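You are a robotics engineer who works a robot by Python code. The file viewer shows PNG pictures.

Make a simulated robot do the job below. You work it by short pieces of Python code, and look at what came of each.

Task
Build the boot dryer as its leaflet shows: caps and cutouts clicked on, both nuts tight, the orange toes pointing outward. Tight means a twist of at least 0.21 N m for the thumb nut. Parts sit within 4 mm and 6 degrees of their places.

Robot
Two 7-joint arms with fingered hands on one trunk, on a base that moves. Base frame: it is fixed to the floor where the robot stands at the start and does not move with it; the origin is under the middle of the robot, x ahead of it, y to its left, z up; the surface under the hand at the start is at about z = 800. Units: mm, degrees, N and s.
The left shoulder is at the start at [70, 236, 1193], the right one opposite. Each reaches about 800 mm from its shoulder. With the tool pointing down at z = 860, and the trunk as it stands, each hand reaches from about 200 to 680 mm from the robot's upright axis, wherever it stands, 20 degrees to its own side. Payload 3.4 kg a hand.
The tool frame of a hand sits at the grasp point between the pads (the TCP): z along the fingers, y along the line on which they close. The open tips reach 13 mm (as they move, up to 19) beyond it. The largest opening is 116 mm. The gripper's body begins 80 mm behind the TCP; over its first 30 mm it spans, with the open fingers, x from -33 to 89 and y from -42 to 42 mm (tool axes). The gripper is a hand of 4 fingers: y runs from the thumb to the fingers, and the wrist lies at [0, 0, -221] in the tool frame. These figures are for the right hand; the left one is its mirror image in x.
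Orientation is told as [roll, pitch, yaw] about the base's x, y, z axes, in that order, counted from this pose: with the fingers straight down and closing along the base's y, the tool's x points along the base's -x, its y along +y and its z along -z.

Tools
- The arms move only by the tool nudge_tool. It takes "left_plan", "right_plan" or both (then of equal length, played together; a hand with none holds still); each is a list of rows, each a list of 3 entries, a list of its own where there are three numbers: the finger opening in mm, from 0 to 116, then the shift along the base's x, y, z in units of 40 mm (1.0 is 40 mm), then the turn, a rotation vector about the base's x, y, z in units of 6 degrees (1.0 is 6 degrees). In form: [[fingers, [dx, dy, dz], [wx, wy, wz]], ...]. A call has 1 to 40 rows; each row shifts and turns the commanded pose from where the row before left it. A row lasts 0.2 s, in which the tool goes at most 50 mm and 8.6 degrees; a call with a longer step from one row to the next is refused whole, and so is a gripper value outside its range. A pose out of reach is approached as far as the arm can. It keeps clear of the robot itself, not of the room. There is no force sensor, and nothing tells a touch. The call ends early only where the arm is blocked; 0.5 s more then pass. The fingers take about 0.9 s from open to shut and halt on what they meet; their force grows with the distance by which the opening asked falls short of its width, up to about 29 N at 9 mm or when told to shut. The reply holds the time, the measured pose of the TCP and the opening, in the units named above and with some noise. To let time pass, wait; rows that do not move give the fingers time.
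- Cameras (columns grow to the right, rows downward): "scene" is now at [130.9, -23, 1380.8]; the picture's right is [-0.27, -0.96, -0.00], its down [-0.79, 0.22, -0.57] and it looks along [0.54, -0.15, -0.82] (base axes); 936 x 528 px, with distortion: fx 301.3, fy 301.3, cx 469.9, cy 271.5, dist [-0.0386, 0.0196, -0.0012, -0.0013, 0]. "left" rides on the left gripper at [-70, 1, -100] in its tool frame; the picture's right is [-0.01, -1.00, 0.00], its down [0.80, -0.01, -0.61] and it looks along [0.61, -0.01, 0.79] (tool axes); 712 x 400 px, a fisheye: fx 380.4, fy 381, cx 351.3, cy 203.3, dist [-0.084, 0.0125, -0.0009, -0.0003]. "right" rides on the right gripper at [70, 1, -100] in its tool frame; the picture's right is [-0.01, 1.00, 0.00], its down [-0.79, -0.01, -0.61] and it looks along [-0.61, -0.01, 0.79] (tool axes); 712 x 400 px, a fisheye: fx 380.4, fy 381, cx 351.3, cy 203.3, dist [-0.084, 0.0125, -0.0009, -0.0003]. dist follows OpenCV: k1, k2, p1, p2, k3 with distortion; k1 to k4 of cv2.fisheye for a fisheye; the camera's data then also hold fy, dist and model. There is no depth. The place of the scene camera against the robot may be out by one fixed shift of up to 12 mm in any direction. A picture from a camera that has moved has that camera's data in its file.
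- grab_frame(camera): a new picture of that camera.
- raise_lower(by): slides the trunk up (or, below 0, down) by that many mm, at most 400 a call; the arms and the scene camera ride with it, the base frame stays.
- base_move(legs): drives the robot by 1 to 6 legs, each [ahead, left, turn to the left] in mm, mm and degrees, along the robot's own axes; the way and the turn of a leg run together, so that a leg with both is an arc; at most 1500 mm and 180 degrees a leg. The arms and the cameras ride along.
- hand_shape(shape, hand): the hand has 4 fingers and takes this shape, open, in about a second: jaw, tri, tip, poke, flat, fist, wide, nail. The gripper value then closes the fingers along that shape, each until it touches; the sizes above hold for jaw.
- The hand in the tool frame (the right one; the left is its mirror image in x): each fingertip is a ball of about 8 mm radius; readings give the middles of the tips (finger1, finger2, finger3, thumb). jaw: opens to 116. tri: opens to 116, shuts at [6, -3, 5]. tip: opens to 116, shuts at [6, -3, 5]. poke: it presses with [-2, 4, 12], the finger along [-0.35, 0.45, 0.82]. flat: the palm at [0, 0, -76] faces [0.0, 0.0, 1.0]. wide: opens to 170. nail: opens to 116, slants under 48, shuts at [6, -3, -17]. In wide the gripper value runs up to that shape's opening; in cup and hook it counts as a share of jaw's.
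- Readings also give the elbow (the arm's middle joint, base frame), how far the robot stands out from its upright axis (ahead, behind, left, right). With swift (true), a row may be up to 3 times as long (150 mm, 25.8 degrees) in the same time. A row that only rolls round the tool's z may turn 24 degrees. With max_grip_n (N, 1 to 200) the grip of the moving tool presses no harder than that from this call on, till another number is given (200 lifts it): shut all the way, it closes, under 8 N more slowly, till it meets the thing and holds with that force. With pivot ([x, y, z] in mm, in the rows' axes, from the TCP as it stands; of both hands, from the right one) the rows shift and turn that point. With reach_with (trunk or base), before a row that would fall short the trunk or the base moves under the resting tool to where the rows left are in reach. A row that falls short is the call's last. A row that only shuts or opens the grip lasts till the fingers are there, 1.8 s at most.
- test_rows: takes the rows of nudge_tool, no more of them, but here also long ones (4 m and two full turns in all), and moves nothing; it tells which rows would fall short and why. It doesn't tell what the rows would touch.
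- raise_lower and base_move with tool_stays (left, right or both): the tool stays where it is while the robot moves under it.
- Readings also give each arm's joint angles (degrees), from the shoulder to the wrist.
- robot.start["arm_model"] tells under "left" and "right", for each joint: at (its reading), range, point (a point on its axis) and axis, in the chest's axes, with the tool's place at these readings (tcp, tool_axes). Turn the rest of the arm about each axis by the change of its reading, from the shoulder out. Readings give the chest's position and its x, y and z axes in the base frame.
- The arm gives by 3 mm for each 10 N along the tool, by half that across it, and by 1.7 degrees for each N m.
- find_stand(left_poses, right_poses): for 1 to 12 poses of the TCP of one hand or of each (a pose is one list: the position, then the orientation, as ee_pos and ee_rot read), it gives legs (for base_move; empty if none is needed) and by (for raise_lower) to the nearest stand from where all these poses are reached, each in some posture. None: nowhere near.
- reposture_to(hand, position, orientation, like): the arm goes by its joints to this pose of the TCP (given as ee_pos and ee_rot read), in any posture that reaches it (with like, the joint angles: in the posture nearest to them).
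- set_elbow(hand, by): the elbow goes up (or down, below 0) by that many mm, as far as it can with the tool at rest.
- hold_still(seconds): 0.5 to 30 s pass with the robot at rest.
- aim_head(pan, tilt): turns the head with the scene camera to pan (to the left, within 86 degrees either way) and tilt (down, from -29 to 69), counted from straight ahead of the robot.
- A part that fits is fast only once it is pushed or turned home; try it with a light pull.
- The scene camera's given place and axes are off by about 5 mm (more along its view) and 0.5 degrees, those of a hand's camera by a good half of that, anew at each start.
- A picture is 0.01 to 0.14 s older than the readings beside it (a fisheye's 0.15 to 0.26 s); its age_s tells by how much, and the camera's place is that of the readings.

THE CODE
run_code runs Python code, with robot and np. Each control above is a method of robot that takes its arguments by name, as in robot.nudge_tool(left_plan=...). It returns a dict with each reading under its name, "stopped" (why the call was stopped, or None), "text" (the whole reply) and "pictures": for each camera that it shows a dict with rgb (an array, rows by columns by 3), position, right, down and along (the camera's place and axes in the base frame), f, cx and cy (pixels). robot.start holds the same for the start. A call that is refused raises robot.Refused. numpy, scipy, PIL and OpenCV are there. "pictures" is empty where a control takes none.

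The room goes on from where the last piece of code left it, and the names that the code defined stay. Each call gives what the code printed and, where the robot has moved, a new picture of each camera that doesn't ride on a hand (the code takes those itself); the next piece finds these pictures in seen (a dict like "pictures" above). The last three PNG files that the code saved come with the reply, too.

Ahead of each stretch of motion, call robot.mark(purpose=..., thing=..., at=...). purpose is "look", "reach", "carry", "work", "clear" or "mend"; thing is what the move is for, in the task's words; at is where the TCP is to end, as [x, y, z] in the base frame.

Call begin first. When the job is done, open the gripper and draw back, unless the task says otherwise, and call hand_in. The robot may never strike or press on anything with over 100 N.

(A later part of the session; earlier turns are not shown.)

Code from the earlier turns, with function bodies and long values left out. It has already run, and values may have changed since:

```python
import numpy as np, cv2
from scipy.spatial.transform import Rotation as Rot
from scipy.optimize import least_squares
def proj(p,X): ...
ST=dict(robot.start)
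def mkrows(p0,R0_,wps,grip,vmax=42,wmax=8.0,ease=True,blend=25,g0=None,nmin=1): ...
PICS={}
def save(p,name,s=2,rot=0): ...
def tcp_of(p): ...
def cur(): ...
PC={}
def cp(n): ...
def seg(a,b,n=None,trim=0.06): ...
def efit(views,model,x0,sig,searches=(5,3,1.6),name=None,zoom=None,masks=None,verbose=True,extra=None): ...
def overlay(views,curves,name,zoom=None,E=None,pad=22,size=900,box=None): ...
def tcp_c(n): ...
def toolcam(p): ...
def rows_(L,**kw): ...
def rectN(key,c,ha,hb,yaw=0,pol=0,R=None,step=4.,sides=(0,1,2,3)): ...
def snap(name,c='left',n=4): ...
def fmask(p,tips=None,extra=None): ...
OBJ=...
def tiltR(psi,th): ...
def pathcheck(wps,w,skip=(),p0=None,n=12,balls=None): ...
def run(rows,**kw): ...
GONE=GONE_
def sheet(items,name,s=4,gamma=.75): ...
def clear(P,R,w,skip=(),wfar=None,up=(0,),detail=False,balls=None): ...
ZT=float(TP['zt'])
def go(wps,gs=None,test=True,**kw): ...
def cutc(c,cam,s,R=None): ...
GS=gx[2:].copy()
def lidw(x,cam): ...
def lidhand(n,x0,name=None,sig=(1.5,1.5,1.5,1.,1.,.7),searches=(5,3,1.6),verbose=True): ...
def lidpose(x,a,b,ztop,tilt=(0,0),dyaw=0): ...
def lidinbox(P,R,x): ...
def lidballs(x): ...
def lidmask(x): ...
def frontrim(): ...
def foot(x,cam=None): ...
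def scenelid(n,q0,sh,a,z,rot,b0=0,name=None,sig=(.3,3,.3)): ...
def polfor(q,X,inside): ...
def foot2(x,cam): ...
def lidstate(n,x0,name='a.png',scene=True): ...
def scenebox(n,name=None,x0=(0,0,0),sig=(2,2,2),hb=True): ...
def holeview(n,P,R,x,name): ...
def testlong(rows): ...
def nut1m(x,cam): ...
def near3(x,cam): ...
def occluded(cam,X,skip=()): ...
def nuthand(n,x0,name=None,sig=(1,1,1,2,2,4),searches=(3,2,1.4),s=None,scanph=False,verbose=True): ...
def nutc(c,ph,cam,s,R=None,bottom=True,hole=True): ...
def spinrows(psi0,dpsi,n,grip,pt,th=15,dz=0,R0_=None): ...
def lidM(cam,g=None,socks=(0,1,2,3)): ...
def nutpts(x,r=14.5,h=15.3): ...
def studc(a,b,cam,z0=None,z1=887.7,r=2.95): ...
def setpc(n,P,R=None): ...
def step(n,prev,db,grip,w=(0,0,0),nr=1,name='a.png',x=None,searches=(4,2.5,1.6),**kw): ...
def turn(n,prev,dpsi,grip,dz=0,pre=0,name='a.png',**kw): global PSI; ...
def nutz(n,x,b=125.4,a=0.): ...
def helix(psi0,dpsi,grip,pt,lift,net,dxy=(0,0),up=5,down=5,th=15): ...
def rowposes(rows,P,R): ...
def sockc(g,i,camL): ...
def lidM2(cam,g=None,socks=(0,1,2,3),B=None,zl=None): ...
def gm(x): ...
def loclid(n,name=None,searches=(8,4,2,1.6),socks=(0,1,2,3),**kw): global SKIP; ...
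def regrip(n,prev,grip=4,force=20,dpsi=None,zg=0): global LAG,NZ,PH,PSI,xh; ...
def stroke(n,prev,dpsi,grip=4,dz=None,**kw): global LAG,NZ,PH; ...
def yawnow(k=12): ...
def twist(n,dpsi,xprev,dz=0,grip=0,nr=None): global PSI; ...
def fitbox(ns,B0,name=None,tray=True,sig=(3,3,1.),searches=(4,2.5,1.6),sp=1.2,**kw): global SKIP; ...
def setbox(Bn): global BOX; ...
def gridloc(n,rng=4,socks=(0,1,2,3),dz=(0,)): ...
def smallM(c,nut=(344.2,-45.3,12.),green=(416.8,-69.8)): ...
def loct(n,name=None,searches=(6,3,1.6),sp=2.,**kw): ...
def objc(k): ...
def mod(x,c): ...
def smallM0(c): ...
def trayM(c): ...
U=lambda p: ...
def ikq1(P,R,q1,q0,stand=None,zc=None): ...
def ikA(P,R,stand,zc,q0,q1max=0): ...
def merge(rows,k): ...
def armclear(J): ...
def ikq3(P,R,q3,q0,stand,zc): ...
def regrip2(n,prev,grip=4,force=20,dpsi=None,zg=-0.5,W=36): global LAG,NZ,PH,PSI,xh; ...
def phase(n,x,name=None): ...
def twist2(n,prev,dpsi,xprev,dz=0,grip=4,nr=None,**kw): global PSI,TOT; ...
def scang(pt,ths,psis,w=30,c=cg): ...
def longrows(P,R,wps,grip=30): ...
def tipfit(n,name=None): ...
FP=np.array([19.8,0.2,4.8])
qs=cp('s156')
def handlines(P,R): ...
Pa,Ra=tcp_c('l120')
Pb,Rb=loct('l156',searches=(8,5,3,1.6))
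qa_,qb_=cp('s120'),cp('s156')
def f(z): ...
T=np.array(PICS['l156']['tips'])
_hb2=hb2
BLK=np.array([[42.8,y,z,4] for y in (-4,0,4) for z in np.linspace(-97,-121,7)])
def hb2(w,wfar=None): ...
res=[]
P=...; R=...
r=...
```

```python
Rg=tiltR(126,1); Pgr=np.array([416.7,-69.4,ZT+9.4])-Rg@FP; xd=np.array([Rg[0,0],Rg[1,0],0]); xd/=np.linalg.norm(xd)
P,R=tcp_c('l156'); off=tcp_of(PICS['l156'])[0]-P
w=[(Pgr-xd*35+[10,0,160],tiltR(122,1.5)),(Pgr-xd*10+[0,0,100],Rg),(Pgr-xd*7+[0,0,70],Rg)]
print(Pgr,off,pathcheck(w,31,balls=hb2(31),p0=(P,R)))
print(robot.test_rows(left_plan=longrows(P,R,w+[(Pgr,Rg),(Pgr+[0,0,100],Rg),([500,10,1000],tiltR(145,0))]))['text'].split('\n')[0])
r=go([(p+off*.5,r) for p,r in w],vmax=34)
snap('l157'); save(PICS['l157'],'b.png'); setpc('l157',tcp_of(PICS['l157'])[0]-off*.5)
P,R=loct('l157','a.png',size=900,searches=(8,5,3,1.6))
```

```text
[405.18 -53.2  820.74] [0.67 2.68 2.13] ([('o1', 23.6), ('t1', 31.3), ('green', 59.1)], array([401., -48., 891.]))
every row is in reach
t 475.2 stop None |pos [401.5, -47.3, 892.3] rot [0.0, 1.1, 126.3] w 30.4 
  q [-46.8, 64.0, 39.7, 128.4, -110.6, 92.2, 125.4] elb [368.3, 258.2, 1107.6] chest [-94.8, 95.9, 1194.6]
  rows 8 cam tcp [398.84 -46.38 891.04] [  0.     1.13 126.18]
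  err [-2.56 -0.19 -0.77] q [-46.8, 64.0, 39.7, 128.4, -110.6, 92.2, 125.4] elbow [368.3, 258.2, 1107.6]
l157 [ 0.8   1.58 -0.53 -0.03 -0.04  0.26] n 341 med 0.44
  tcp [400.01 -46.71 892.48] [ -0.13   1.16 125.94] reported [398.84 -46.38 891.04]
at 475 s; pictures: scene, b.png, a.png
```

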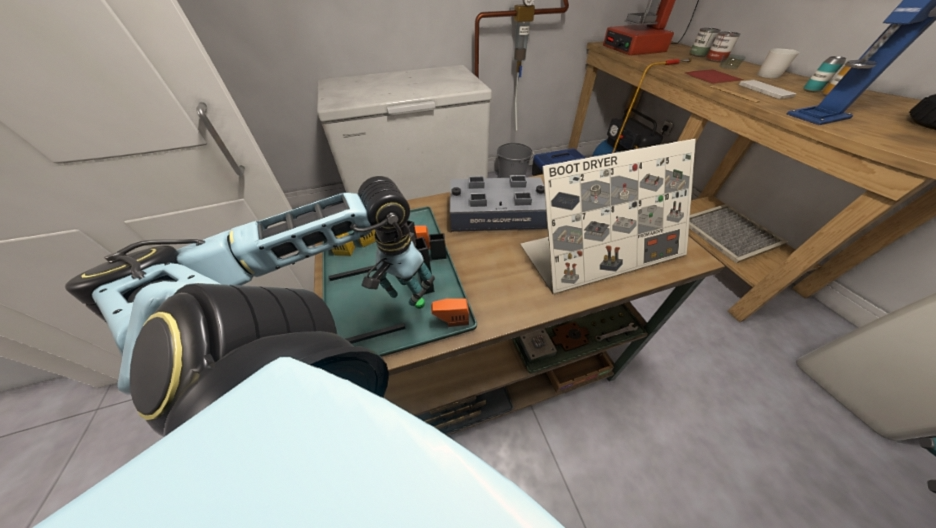

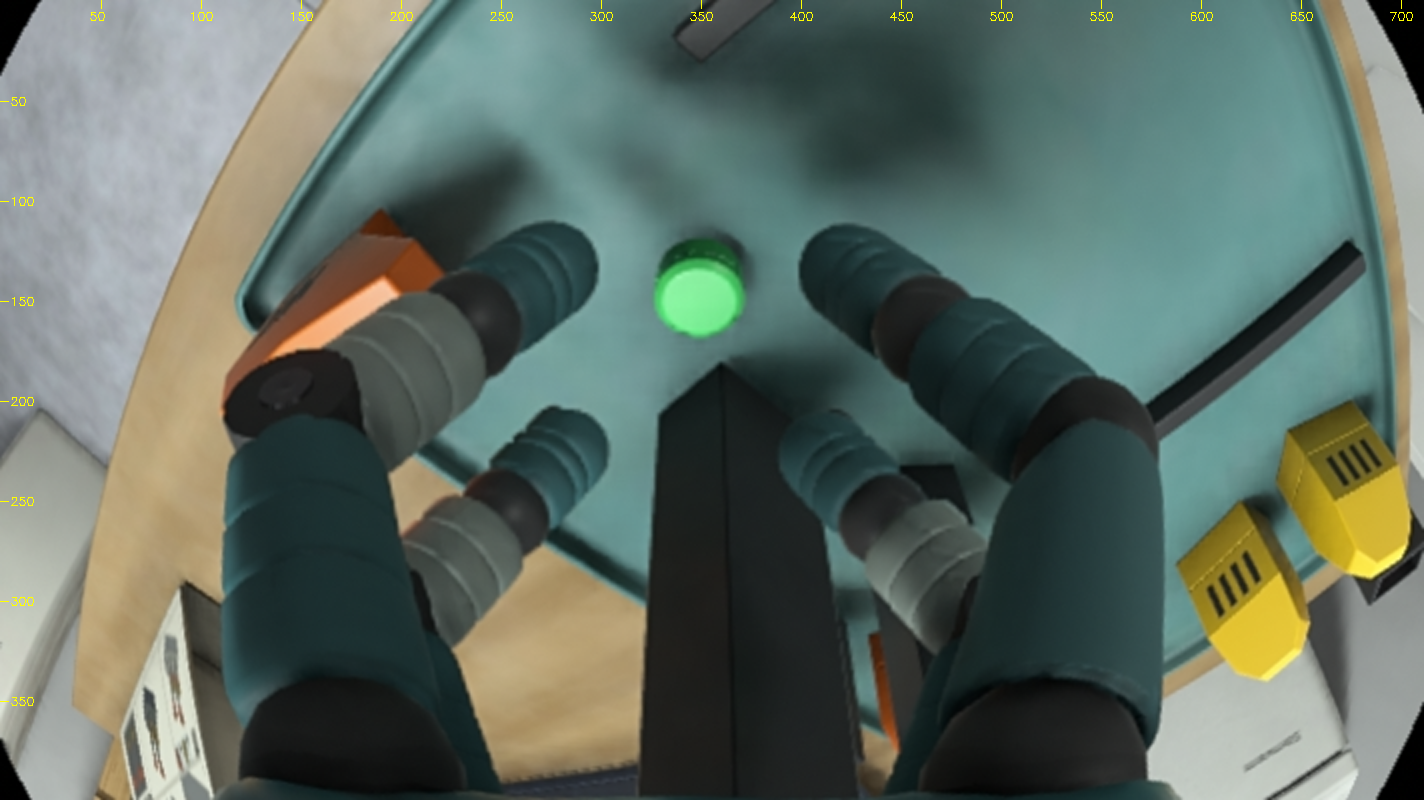

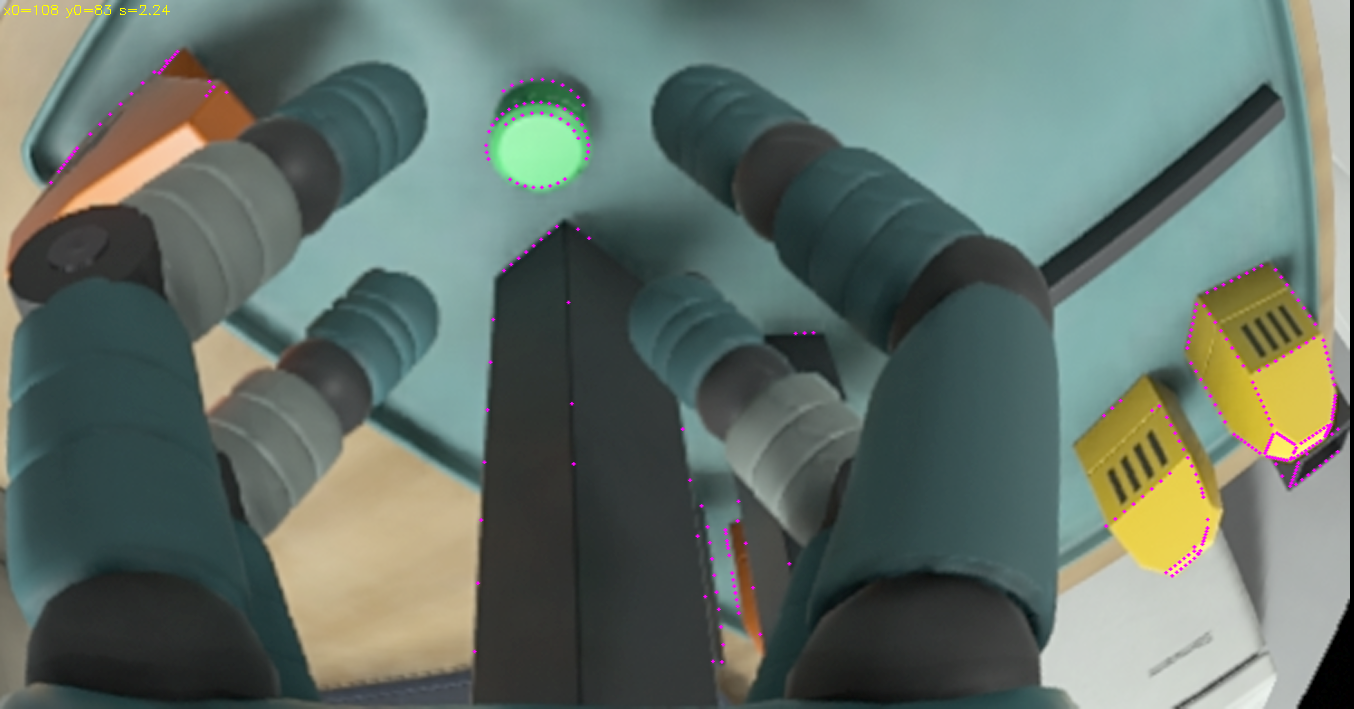

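```python
RW0=R.T@np.eye(3)
def greenhand(n,x0,Rw,name=None,sig=(1.2,1.2,.3,.01,.01),searches=(3,2,1.4),mask=True):
    q=toolcam(PICS[n]); m=cv2.erode(fmask(PICS[n]),np.ones((11,11),np.uint8)) if mask else None
    def mod(x,k=0): return cutc(x[:3],q['position'],GS,R=Rw@Rot.from_rotvec([x[3],x[4],0],degrees=True).as_matrix())
    return efit(q,mod,x0,sig,searches=searches,name=name,masks=[m])
def Rwof(R):
    "frame with z up and x along the hand's heading, in tool axes"
    xd=np.array([R[0,0],R[1,0],0]); xd/=np.linalg.norm(xd); return R.T@np.c_[xd,np.cross([0,0,1],xd),[0,0,1]]
xg=greenhand('l157',np.r_[R.T@(np.array([416.7,-69.4,ZT])-P),0,0],Rwof(R),'c.png'); cw=P+R@xg[:3]; print(cw)
Pgr=np.r_[cw[:2],ZT+9.4]-R@FP; w=[(Pgr-xd*1.5+[0,0,45],R),(Pgr-xd*.5+[0,0,14],R)]
print(pathcheck(w,31,skip=('green',),balls=hb2(31),p0=(P,R)),Pgr)
d1=w[0][0]-P; d2=w[1][0]-w[0][0]
rows_([(31,d1,[0,0,0],2),(31,d2*.75,[0,0,0],2),(31,d2*.25,[0,0,0],1),(31,[0,0,0],[0,0,0],1)])
snap('l158'); save(PICS['l158'],'b.png'); setpc('l158',w[1][0])
P,R=loct('l158','a.png',size=900,searches=(6,4,2.5,1.6))
xg=greenhand('l158',np.r_[R.T@(np.r_[cw[:2],ZT]-P),0,0],Rwof(R),'c.png'); cw=P+R@xg[:3]; print(cw)
```

```text
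fit [28.44 -0.65 89.19  0.    0.  ] n 56 med|r| 0.2 inl 0.96
[418.45 -70.7  803.89]
([('t1', 2.8), ('o1', 6.9), ('floor', 14.4)], array([407., -54., 835.])) [406.92 -54.49 820.68]
t 476.6 stop None |pos [407.9, -56.6, 835.1] rot [-0.2, 1.0, 126.1] w 30.4 
  q [-44.8, 68.3, 26.4, 121.5, -114.6, 80.5, 126.1] elb [377.2, 243.7, 1109.1] chest [-94.7, 95.8, 1194.6]
  cam tcp [406.97 -53.84 834.69] [ -0.18   1.01 126.17]
l158 [-1.37  0.15  0.81 -0.04  0.04  0.31] n 196 med 0.54
  tcp [406.4  -55.15 834.2 ] [ -0.4    1.05 125.95] reported [406.97 -53.84 834.69]
fit [18.55 -0.01 29.63  0.    0.  ] n 53 med|r| 0.23 inl 0.87
[417.78 -70.47 804.91]
at 477 s; pictures: scene, b.png, a.png, c.png
```

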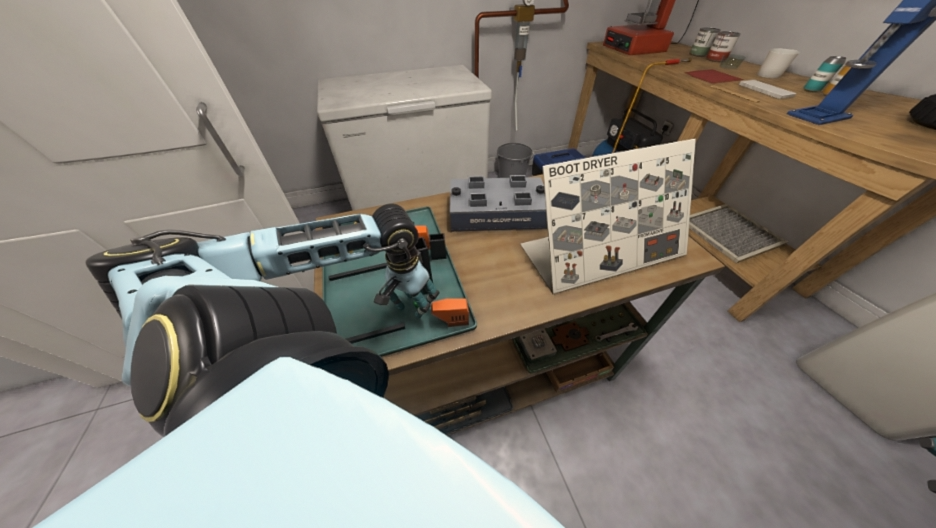

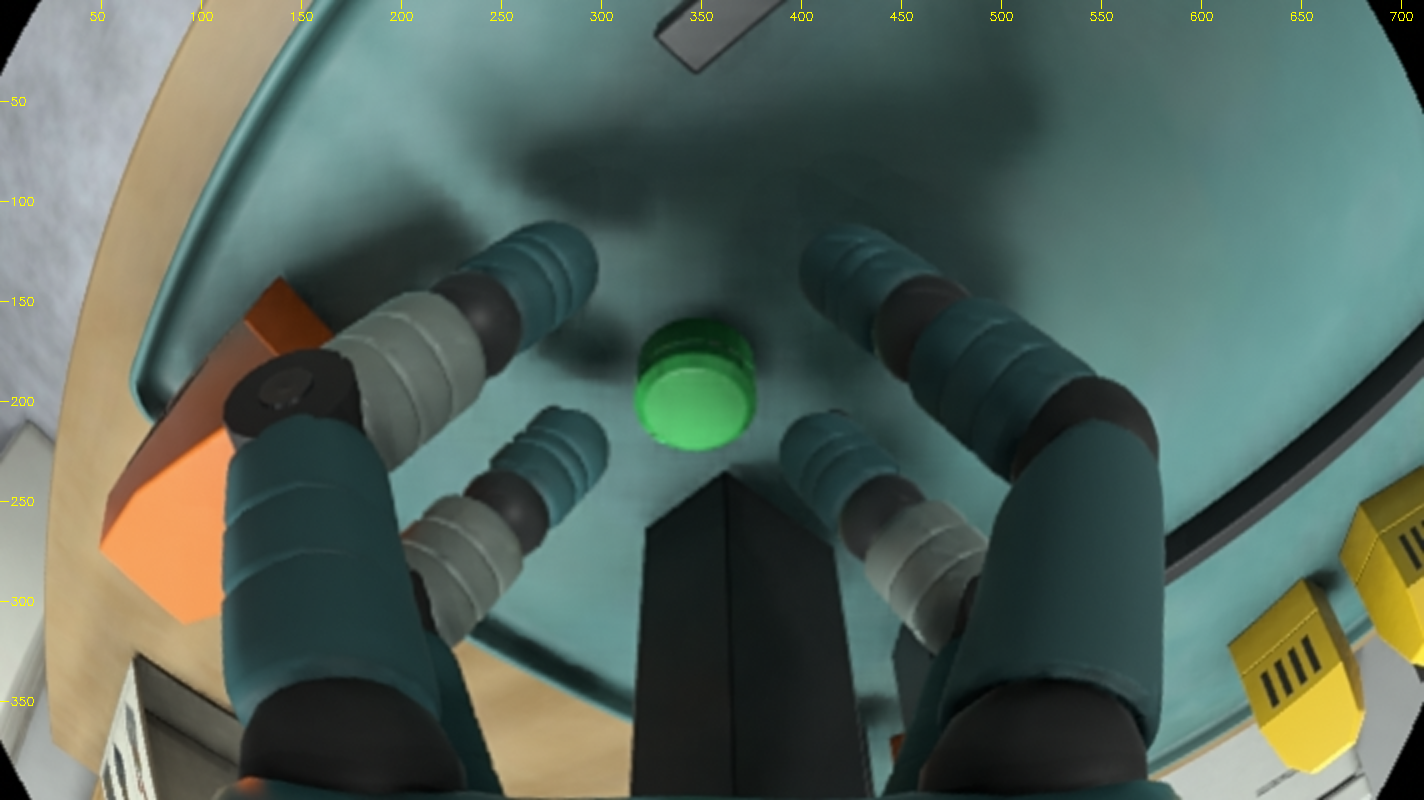

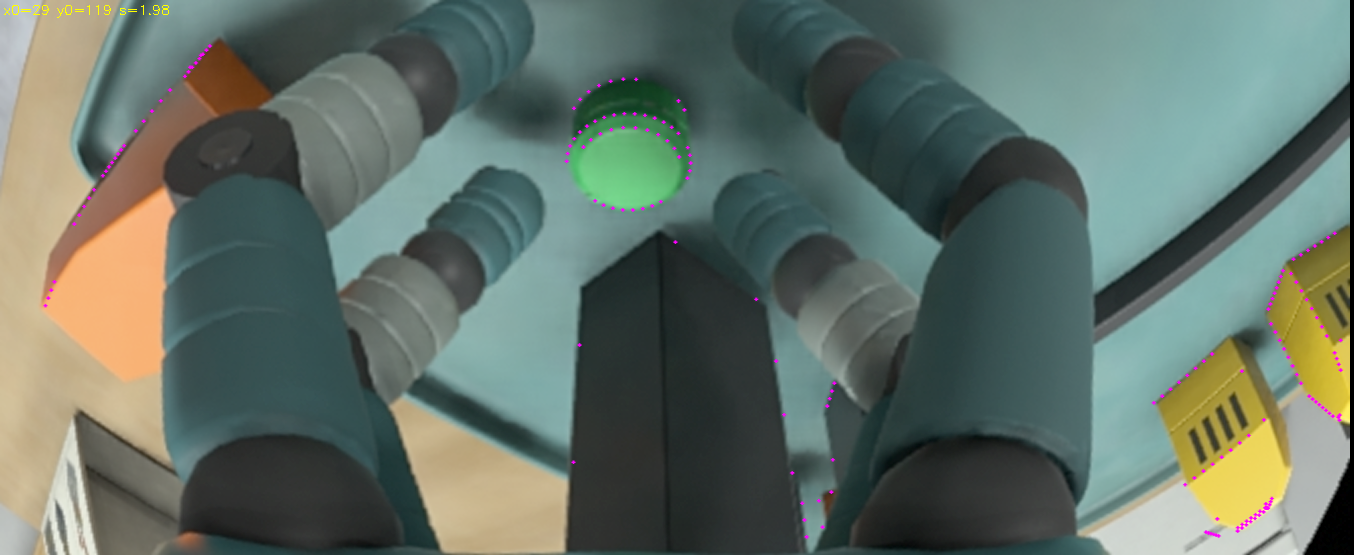

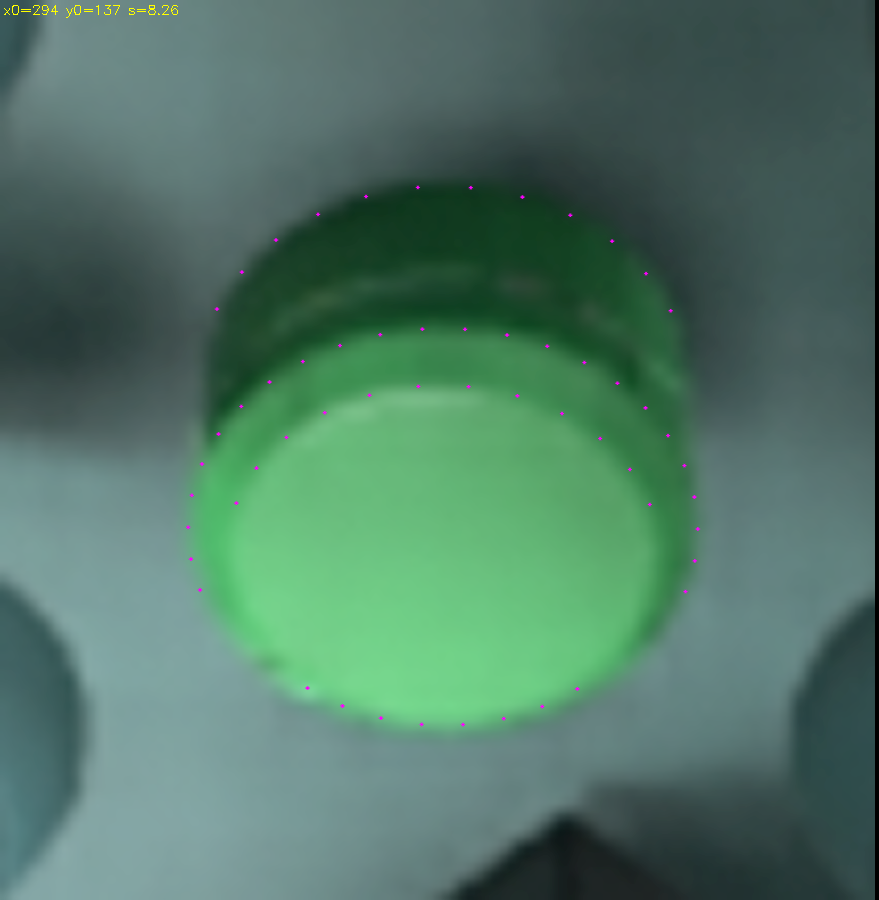

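```python
import inspect
print(cur())
```

```text
(array([406.97, -53.84, 834.69]), array([[ 0.59, -0.81,  0.01],
       [-0.81, -0.59, -0.01],
       [ 0.02, -0.  , -1.  ]]))
at 477 s; pictures: none, as the robot has not moved
```

```python
p=snap('l159')
from PIL import Image
Image.fromarray(p['rgb']).resize((1424,800),Image.LANCZOS).save('v.png')
print(PC.get('l158'), tcp_c('l158')[0], Rg)
```

```text
[-1.37  0.15  0.81 -0.04  0.04  0.31] [406.4  -55.15 834.2 ] [[ 0.59 -0.81  0.01]
 [-0.81 -0.59 -0.01]
 [ 0.02  0.   -1.  ]]
at 477 s; pictures: v.png
```

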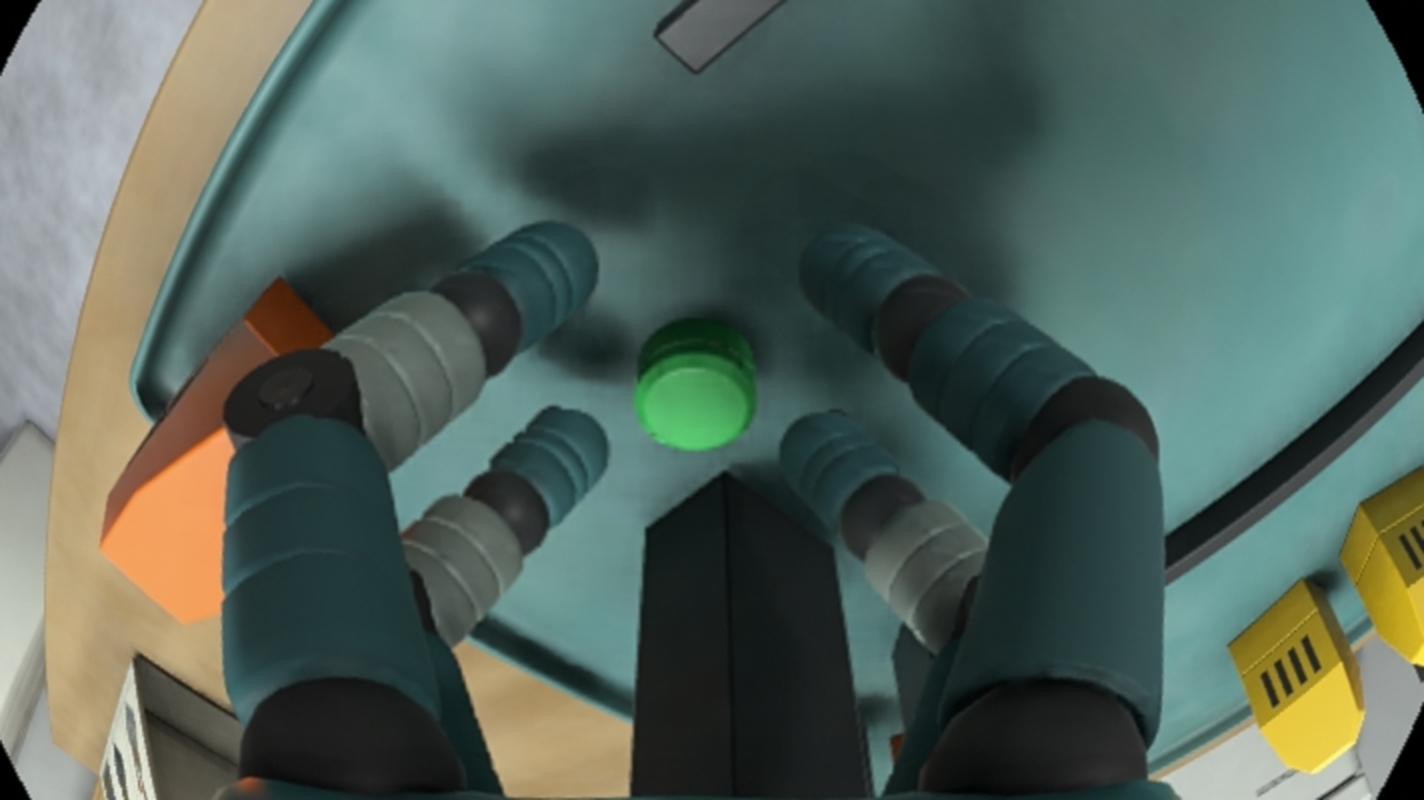

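```python
P,R=tcp_c('l158'); xd=np.array([R[0,0],R[1,0],0]); xd/=np.linalg.norm(xd)
cap=np.array([417.0,-69.4,806.9]); print((cap-P)@R)
d=-1.6*xd+[0,0,820.9-P[2]]
print(clear(P+d,R,31,skip=('green',),detail=True,balls=hb2(31)))
rows_([(31,d*0.6,[0,0,0],1),(31,d*0.4,[0,0,0],1),(31,[0,0,0],[0,0,0],1)])
p=snap('l160'); x=greenhand('l160',[19,0,15,0,0],Rwof(cur()[1]),'v.png')
print(ST['left_fingertips'])
```

```text
[17.26 -0.02 27.62]
[('floor', 0.5), ('o1', 3.4), ('t1', 4.1)]
t 477.8 stop None |pos [405.8, -53.8, 820.5] rot [-0.2, 1.0, 126.1] w 30.4 
  q [-46.1, 69.8, 24.7, 120.6, -114.9, 77.2, 126.9] elb [380.0, 244.6, 1115.8] chest [-94.3, 93.8, 1194.0]
  cam tcp [406.52 -53.47 820.89] [ -0.07   1.02 126.16]
fit [17.7  -0.53 15.02  0.    0.  ] n 18 med|r| 0.31 inl 0.72
[[-17.9, 23.3, 4.9], [18.5, 24.1, 4.5], [19.0, -23.4, 4.2], [-19.9, -24.0, 5.3]]
at 478 s; pictures: scene, v.png
```

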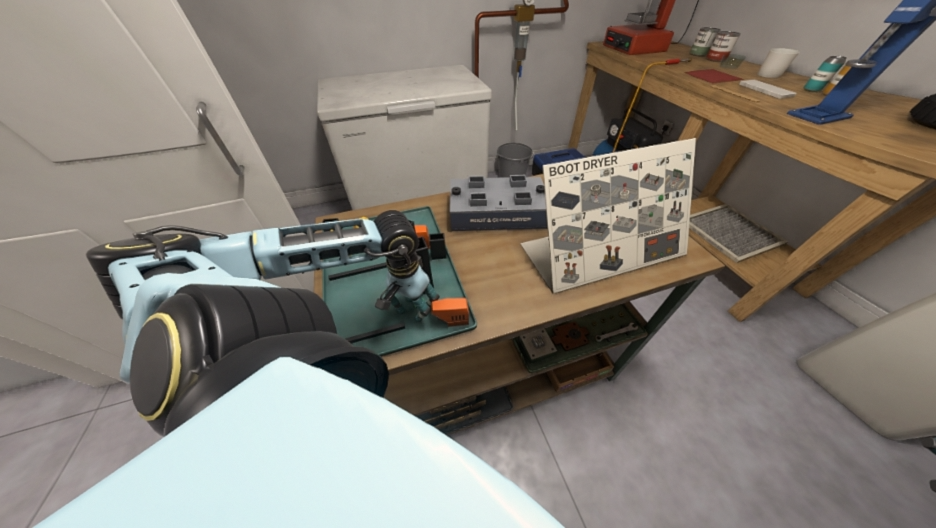

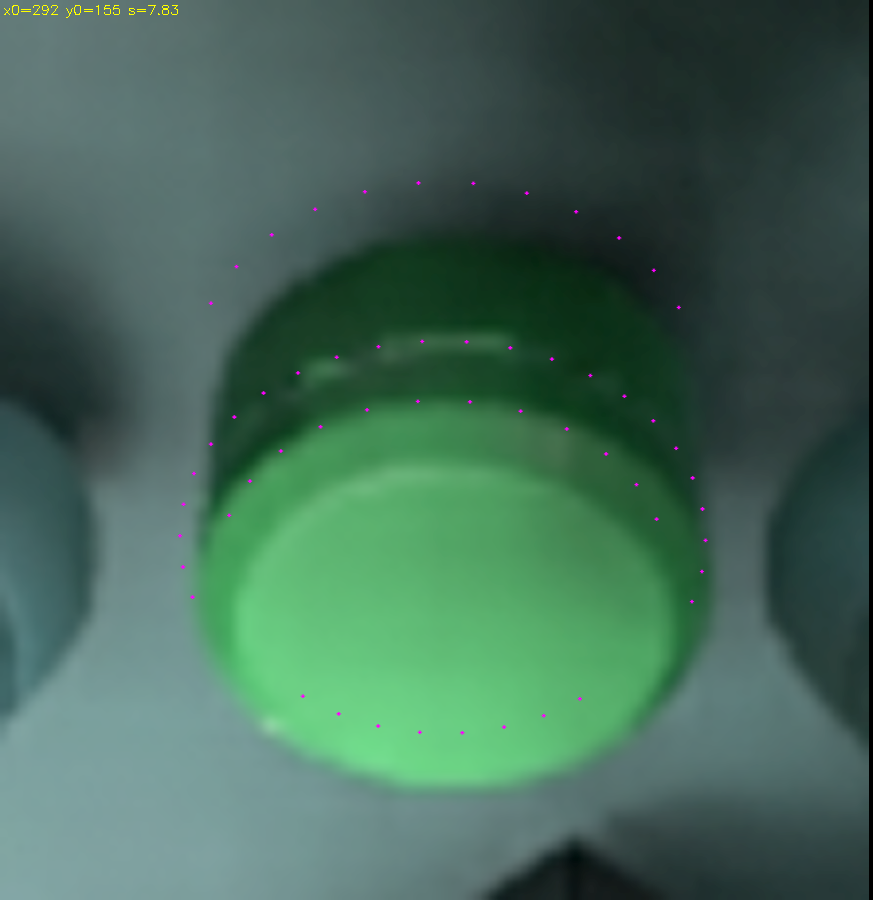

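```python
x=greenhand('l160',[21.5,-.3,15,0,0],Rwof(cur()[1]),'v.png',searches=(4,2.5,1.4))
p=snap('l161'); x=greenhand('l161',x,Rwof(cur()[1]),'v2.png',searches=(3,2,1.4))
save(p,'v3.png')
```

```text
fit [20.83 -1.05 14.62  0.   -0.  ] n 49 med|r| 0.34 inl 0.92
fit [20.7  -1.05 14.48  0.   -0.  ] n 50 med|r| 0.31 inl 0.9
at 478 s; pictures: v.png, v2.png, v3.png
```

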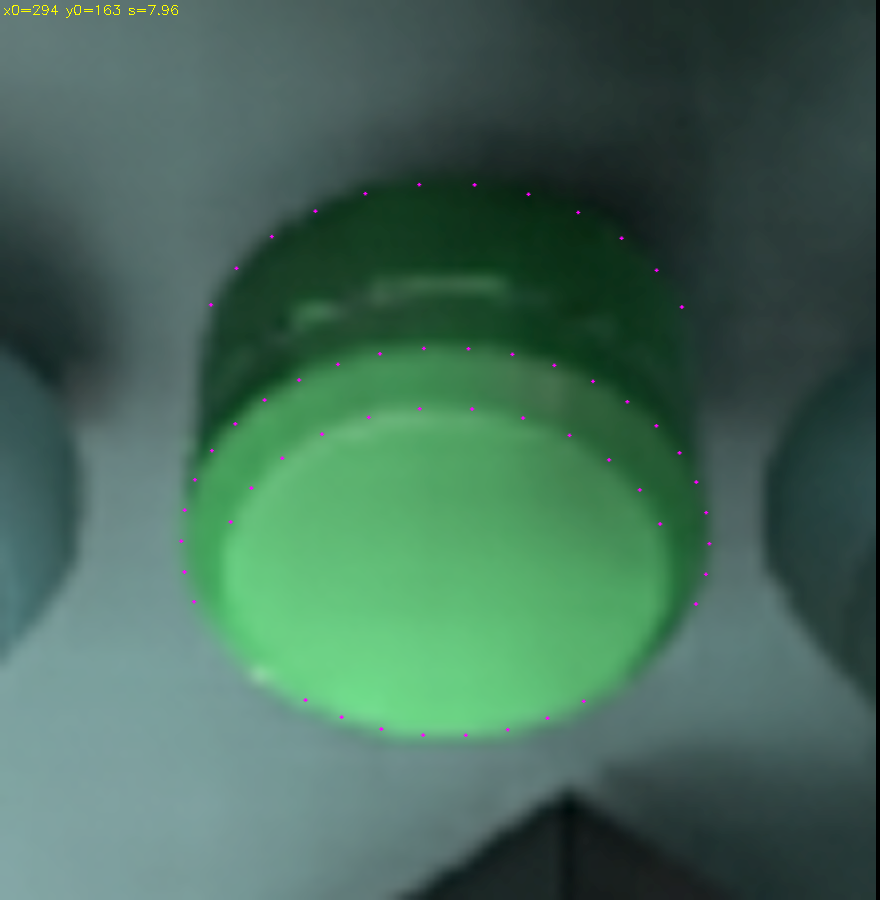

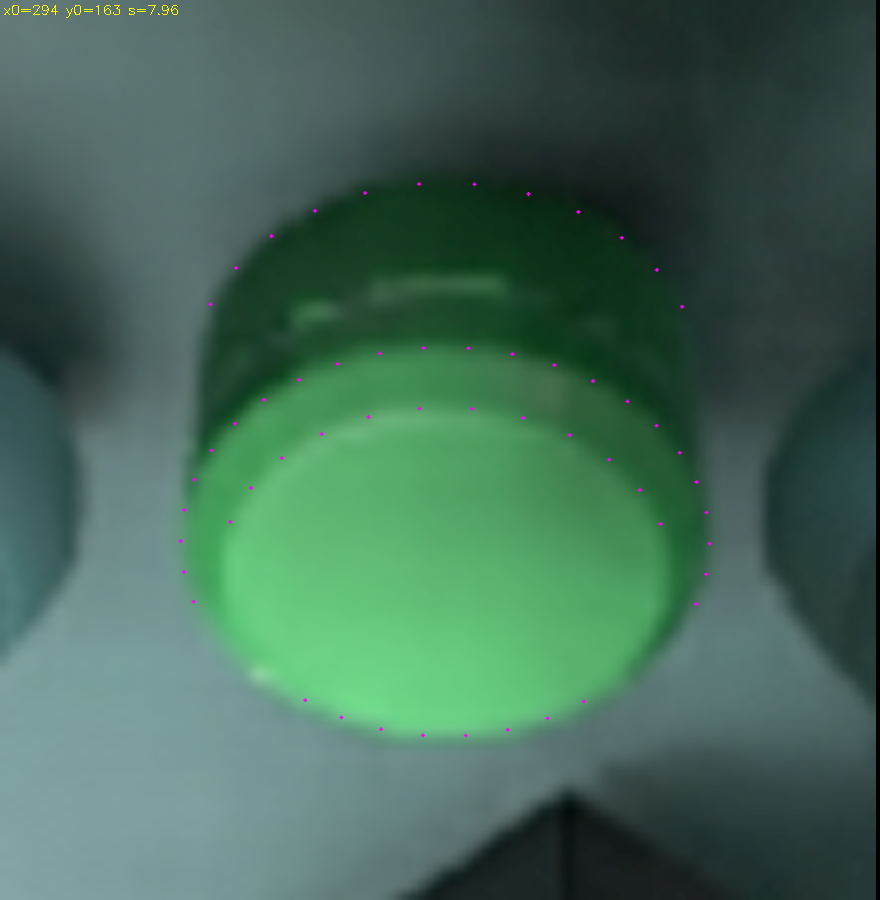

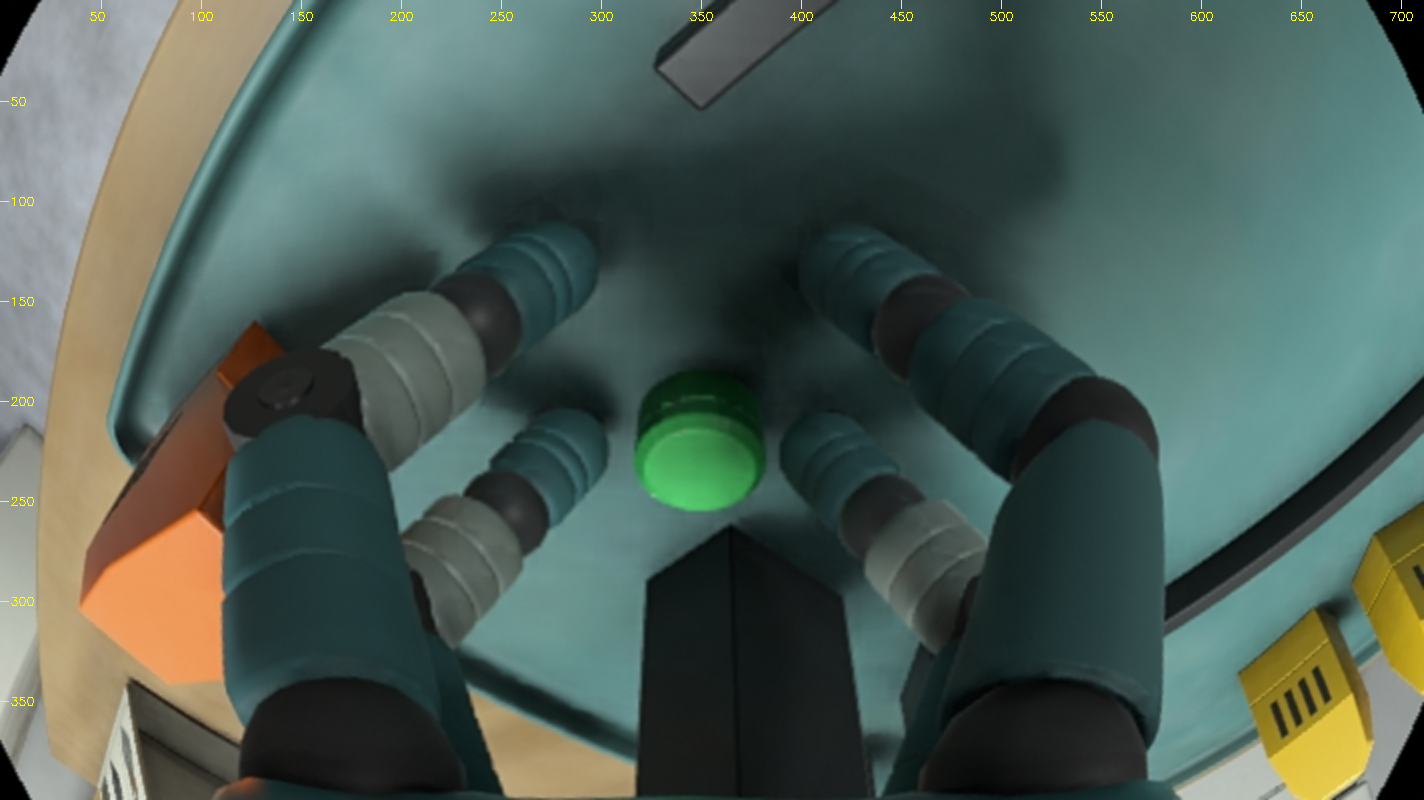

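```python
R=cur()[1]; yd=np.array([R[0,1],R[1,1],0]); yd/=np.linalg.norm(yd)
d=-1.2*yd+0.4*xd
rows_([(27,d,[0,0,0],1),(16.5,[0,0,0],[0,0,0],1),(16.5,[0,0,0],[0,0,0],3)],max_grip_n=7)
p=snap('l162'); print(ST['left_fingertips']); xg=greenhand('l162',[20.5,.2,14.4,0,0],Rwof(cur()[1]),'v.png'); save(p,'v2.png')
```

```text
t 479.9 stop None |pos [406.3, -54.2, 818.8] rot [-0.1, 1.1, 126.1] w 15.5 
  q [-46.3, 69.5, 25.1, 120.5, -115.0, 77.3, 126.5] elb [379.1, 244.6, 1116.7] chest [-94.3, 93.9, 1194.1]
  cam tcp [406.56 -51.48 822.11] [ -0.06   1.05 126.1 ]
[[-18.3, 16.1, 5.6], [19.4, 18.0, 5.7], [18.7, -18.5, 6.6], [-18.0, -15.0, 5.1]]
fit [20.35 -0.17 14.66 -0.    0.  ] n 42 med|r| 0.17 inl 0.95
at 480 s; pictures: scene, v.png, v2.png
```

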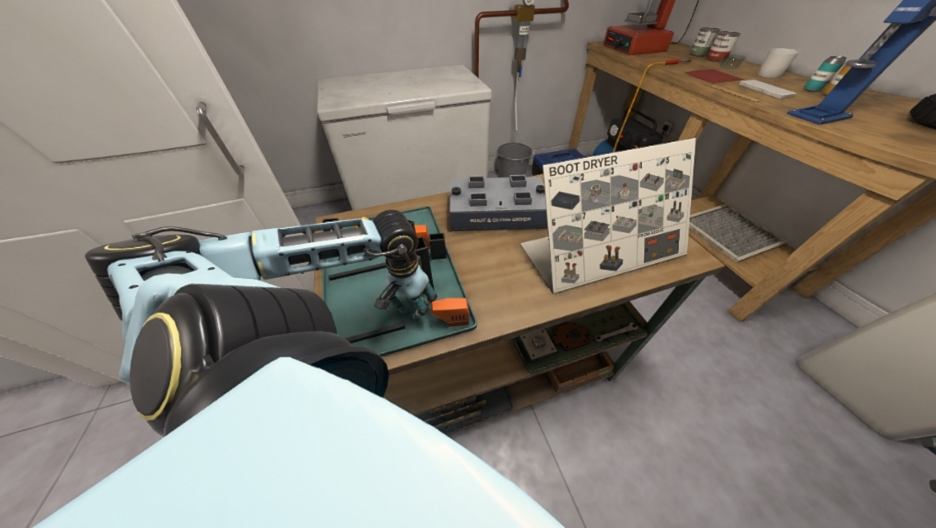

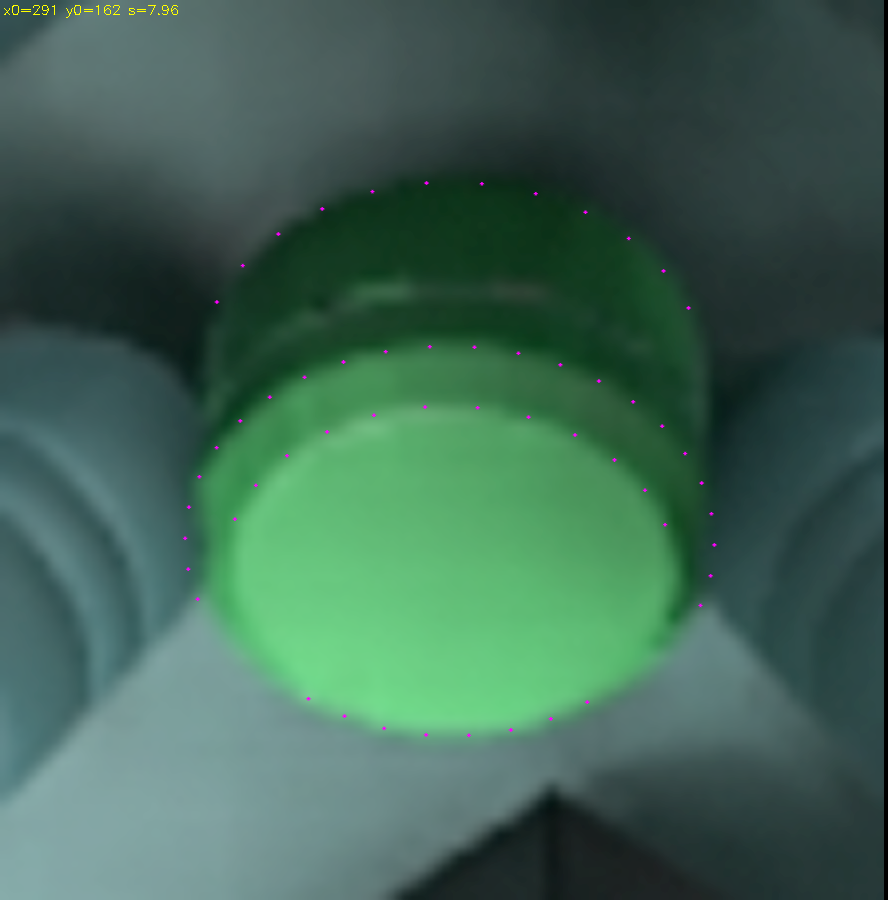

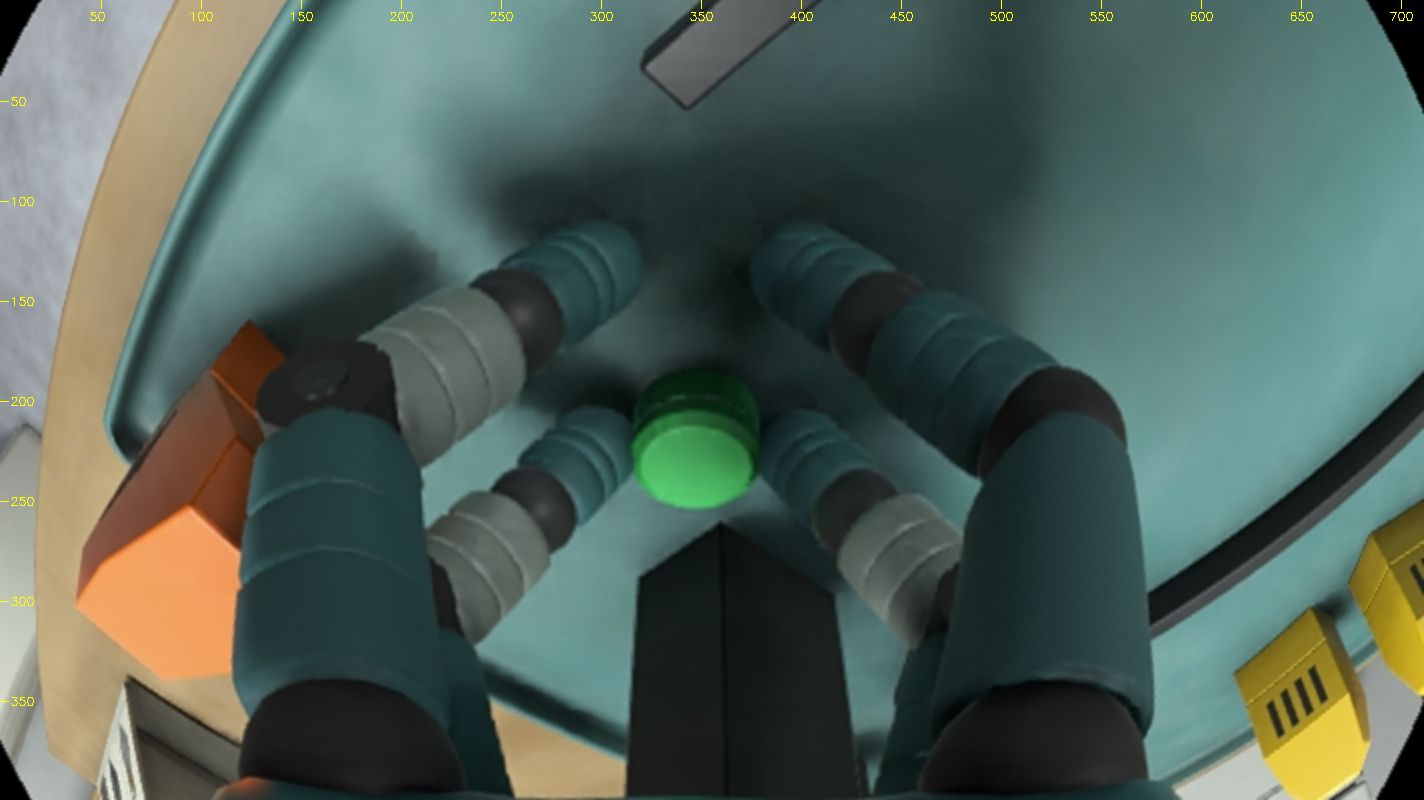

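```python
GONE.add('green') if isinstance(GONE,set) else GONE.append('green'); OBJ.pop('green',None)
P,R=cur(); P0=np.array([405.9,-53.3,820.4])
print(P,P0)
for stage in ([480,-20,1003],[500,-10,1003],[460,-30,1003]):
    wps=[(P0-xd*2+[0,0,30],tiltR(126,1)),(P0-xd*14+[8,8,110],tiltR(132,1)),(np.array([430,-15,990.]),tiltR(143,1)),(np.array(stage,float),tiltR(154.35,0.5))]
    print(stage,pathcheck(wps,17,p0=(P0,R),balls=hb2(20),skip=('floor',)))
    print(robot.test_rows(left_plan=longrows(P0,R,wps,16.5))['text'])
for w in wps: print(w[0],clear(w[0],w[1],17,detail=True,balls=hb2(20)))
```

```text
[406.56 -51.48 822.11] [405.9 -53.3 820.4]
[480, -20, 1003] ([('t1', 3.7), ('o1', 4.6), ('bar1', 20.2)], array([406., -53., 823.]))
every row is in reach
left fingertips at the last pose, as now bent (base frame): [[458.0, -27.0, 998.0], [491.0, -45.0, 998.0], [507.0, -13.0, 997.0], [472.0, 2.0, 998.0]]
[500, -10, 1003] ([('t1', 3.7), ('o1', 4.6), ('bar1', 20.2)], array([406., -53., 823.]))
every row is in reach
left fingertips at the last pose, as now bent (base frame): [[478.0, -17.0, 998.0], [511.0, -35.0, 998.0], [527.0, -3.0, 997.0], [492.0, 12.0, 998.0]]
[460, -30, 1003] ([('t1', 3.7), ('o1', 4.6), ('bar1', 20.2)], array([406., -53., 823.]))
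every row is in reach
left fingertips at the last pose, as now bent (base frame): [[438.0, -37.0, 998.0], [471.0, -55.0, 998.0], [487.0, -23.0, 997.0], [452.0, -8.0, 998.0]]
[404.73 -51.68 850.4 ] [('t1', 5.4), ('o1', 12.1), ('bar1', 29.8)]
[405.68 -33.97 930.4 ] [('t1', 36.5), ('o1', 64.8), ('t2', 82.9)]
[430. -15. 990.] [('t1', 47.6), ('t2', 85.1), ('o1', 131.2)]
[ 460.  -30. 1003.] [('t1', 47.9), ('t2', 59.1), ('o1', 145.5)]
at 480 s; pictures: scene
```

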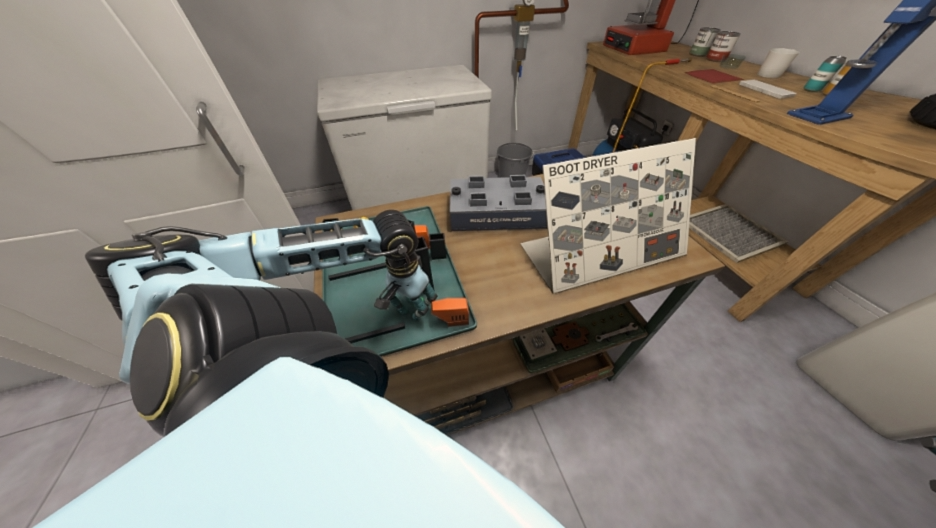

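```python
robot.mark(purpose='carry',thing='green cap',at=[565,-382,893])
wps=[(P0-xd*2+[0,0,30],tiltR(126,1)),(P0-xd*12+[8,6,110],tiltR(132,1)),(np.array([435,-25,985.]),tiltR(145,1)),(np.array([470,-35,1000.]),tiltR(154.35,0.5))]
print(pathcheck(wps,17,p0=(P0,R),balls=hb2(20),skip=('floor',)))
rows=[[16.5,[0,0,6/40],[0,0,0]]]+mkrows(P0+[0,0,6],R,wps,16.5,vmax=34)
print(len(rows),testlong(rows))
run(rows)
p=snap('l163'); print(ST['left_fingertips']); xg2=greenhand('l163',xg,Rwof(tiltR(126,1)),'v.png',sig=(1.2,1.2,1,3,3))
```

```text
([('t1', 3.7), ('o1', 4.6), ('bar1', 20.2)], array([406., -53., 823.]))
9 every row is in reach
left fingertips at the last pose, as now bent (base frame): [[448.0, -42.0, 995.0], [482.0, -60.0, 995.0], [497.0, -28.0, 994.0], [462.0, -13.0, 995.0]]
t 482.4 stop None |pos [472.4, -35.4, 1000.1] rot [-0.2, 0.4, 154.4] w 16.5 
  q [-39.4, 68.7, 55.9, 116.2, -99.3, 109.6, 142.4] elb [380.0, 240.8, 1125.7] chest [-94.0, 96.0, 1193.9]
  rows 9 cam tcp [472.92 -33.58 999.66] [  0.05   0.35 154.37]
[[-18.3, 16.1, 5.6], [19.3, 16.2, 4.8], [18.7, -17.6, 4.9], [-18.0, -15.0, 5.1]]
fit [20.3  -0.21 14.57 -1.38  0.91] n 37 med|r| 0.29 inl 0.86
at 482 s; pictures: scene, v.png
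```

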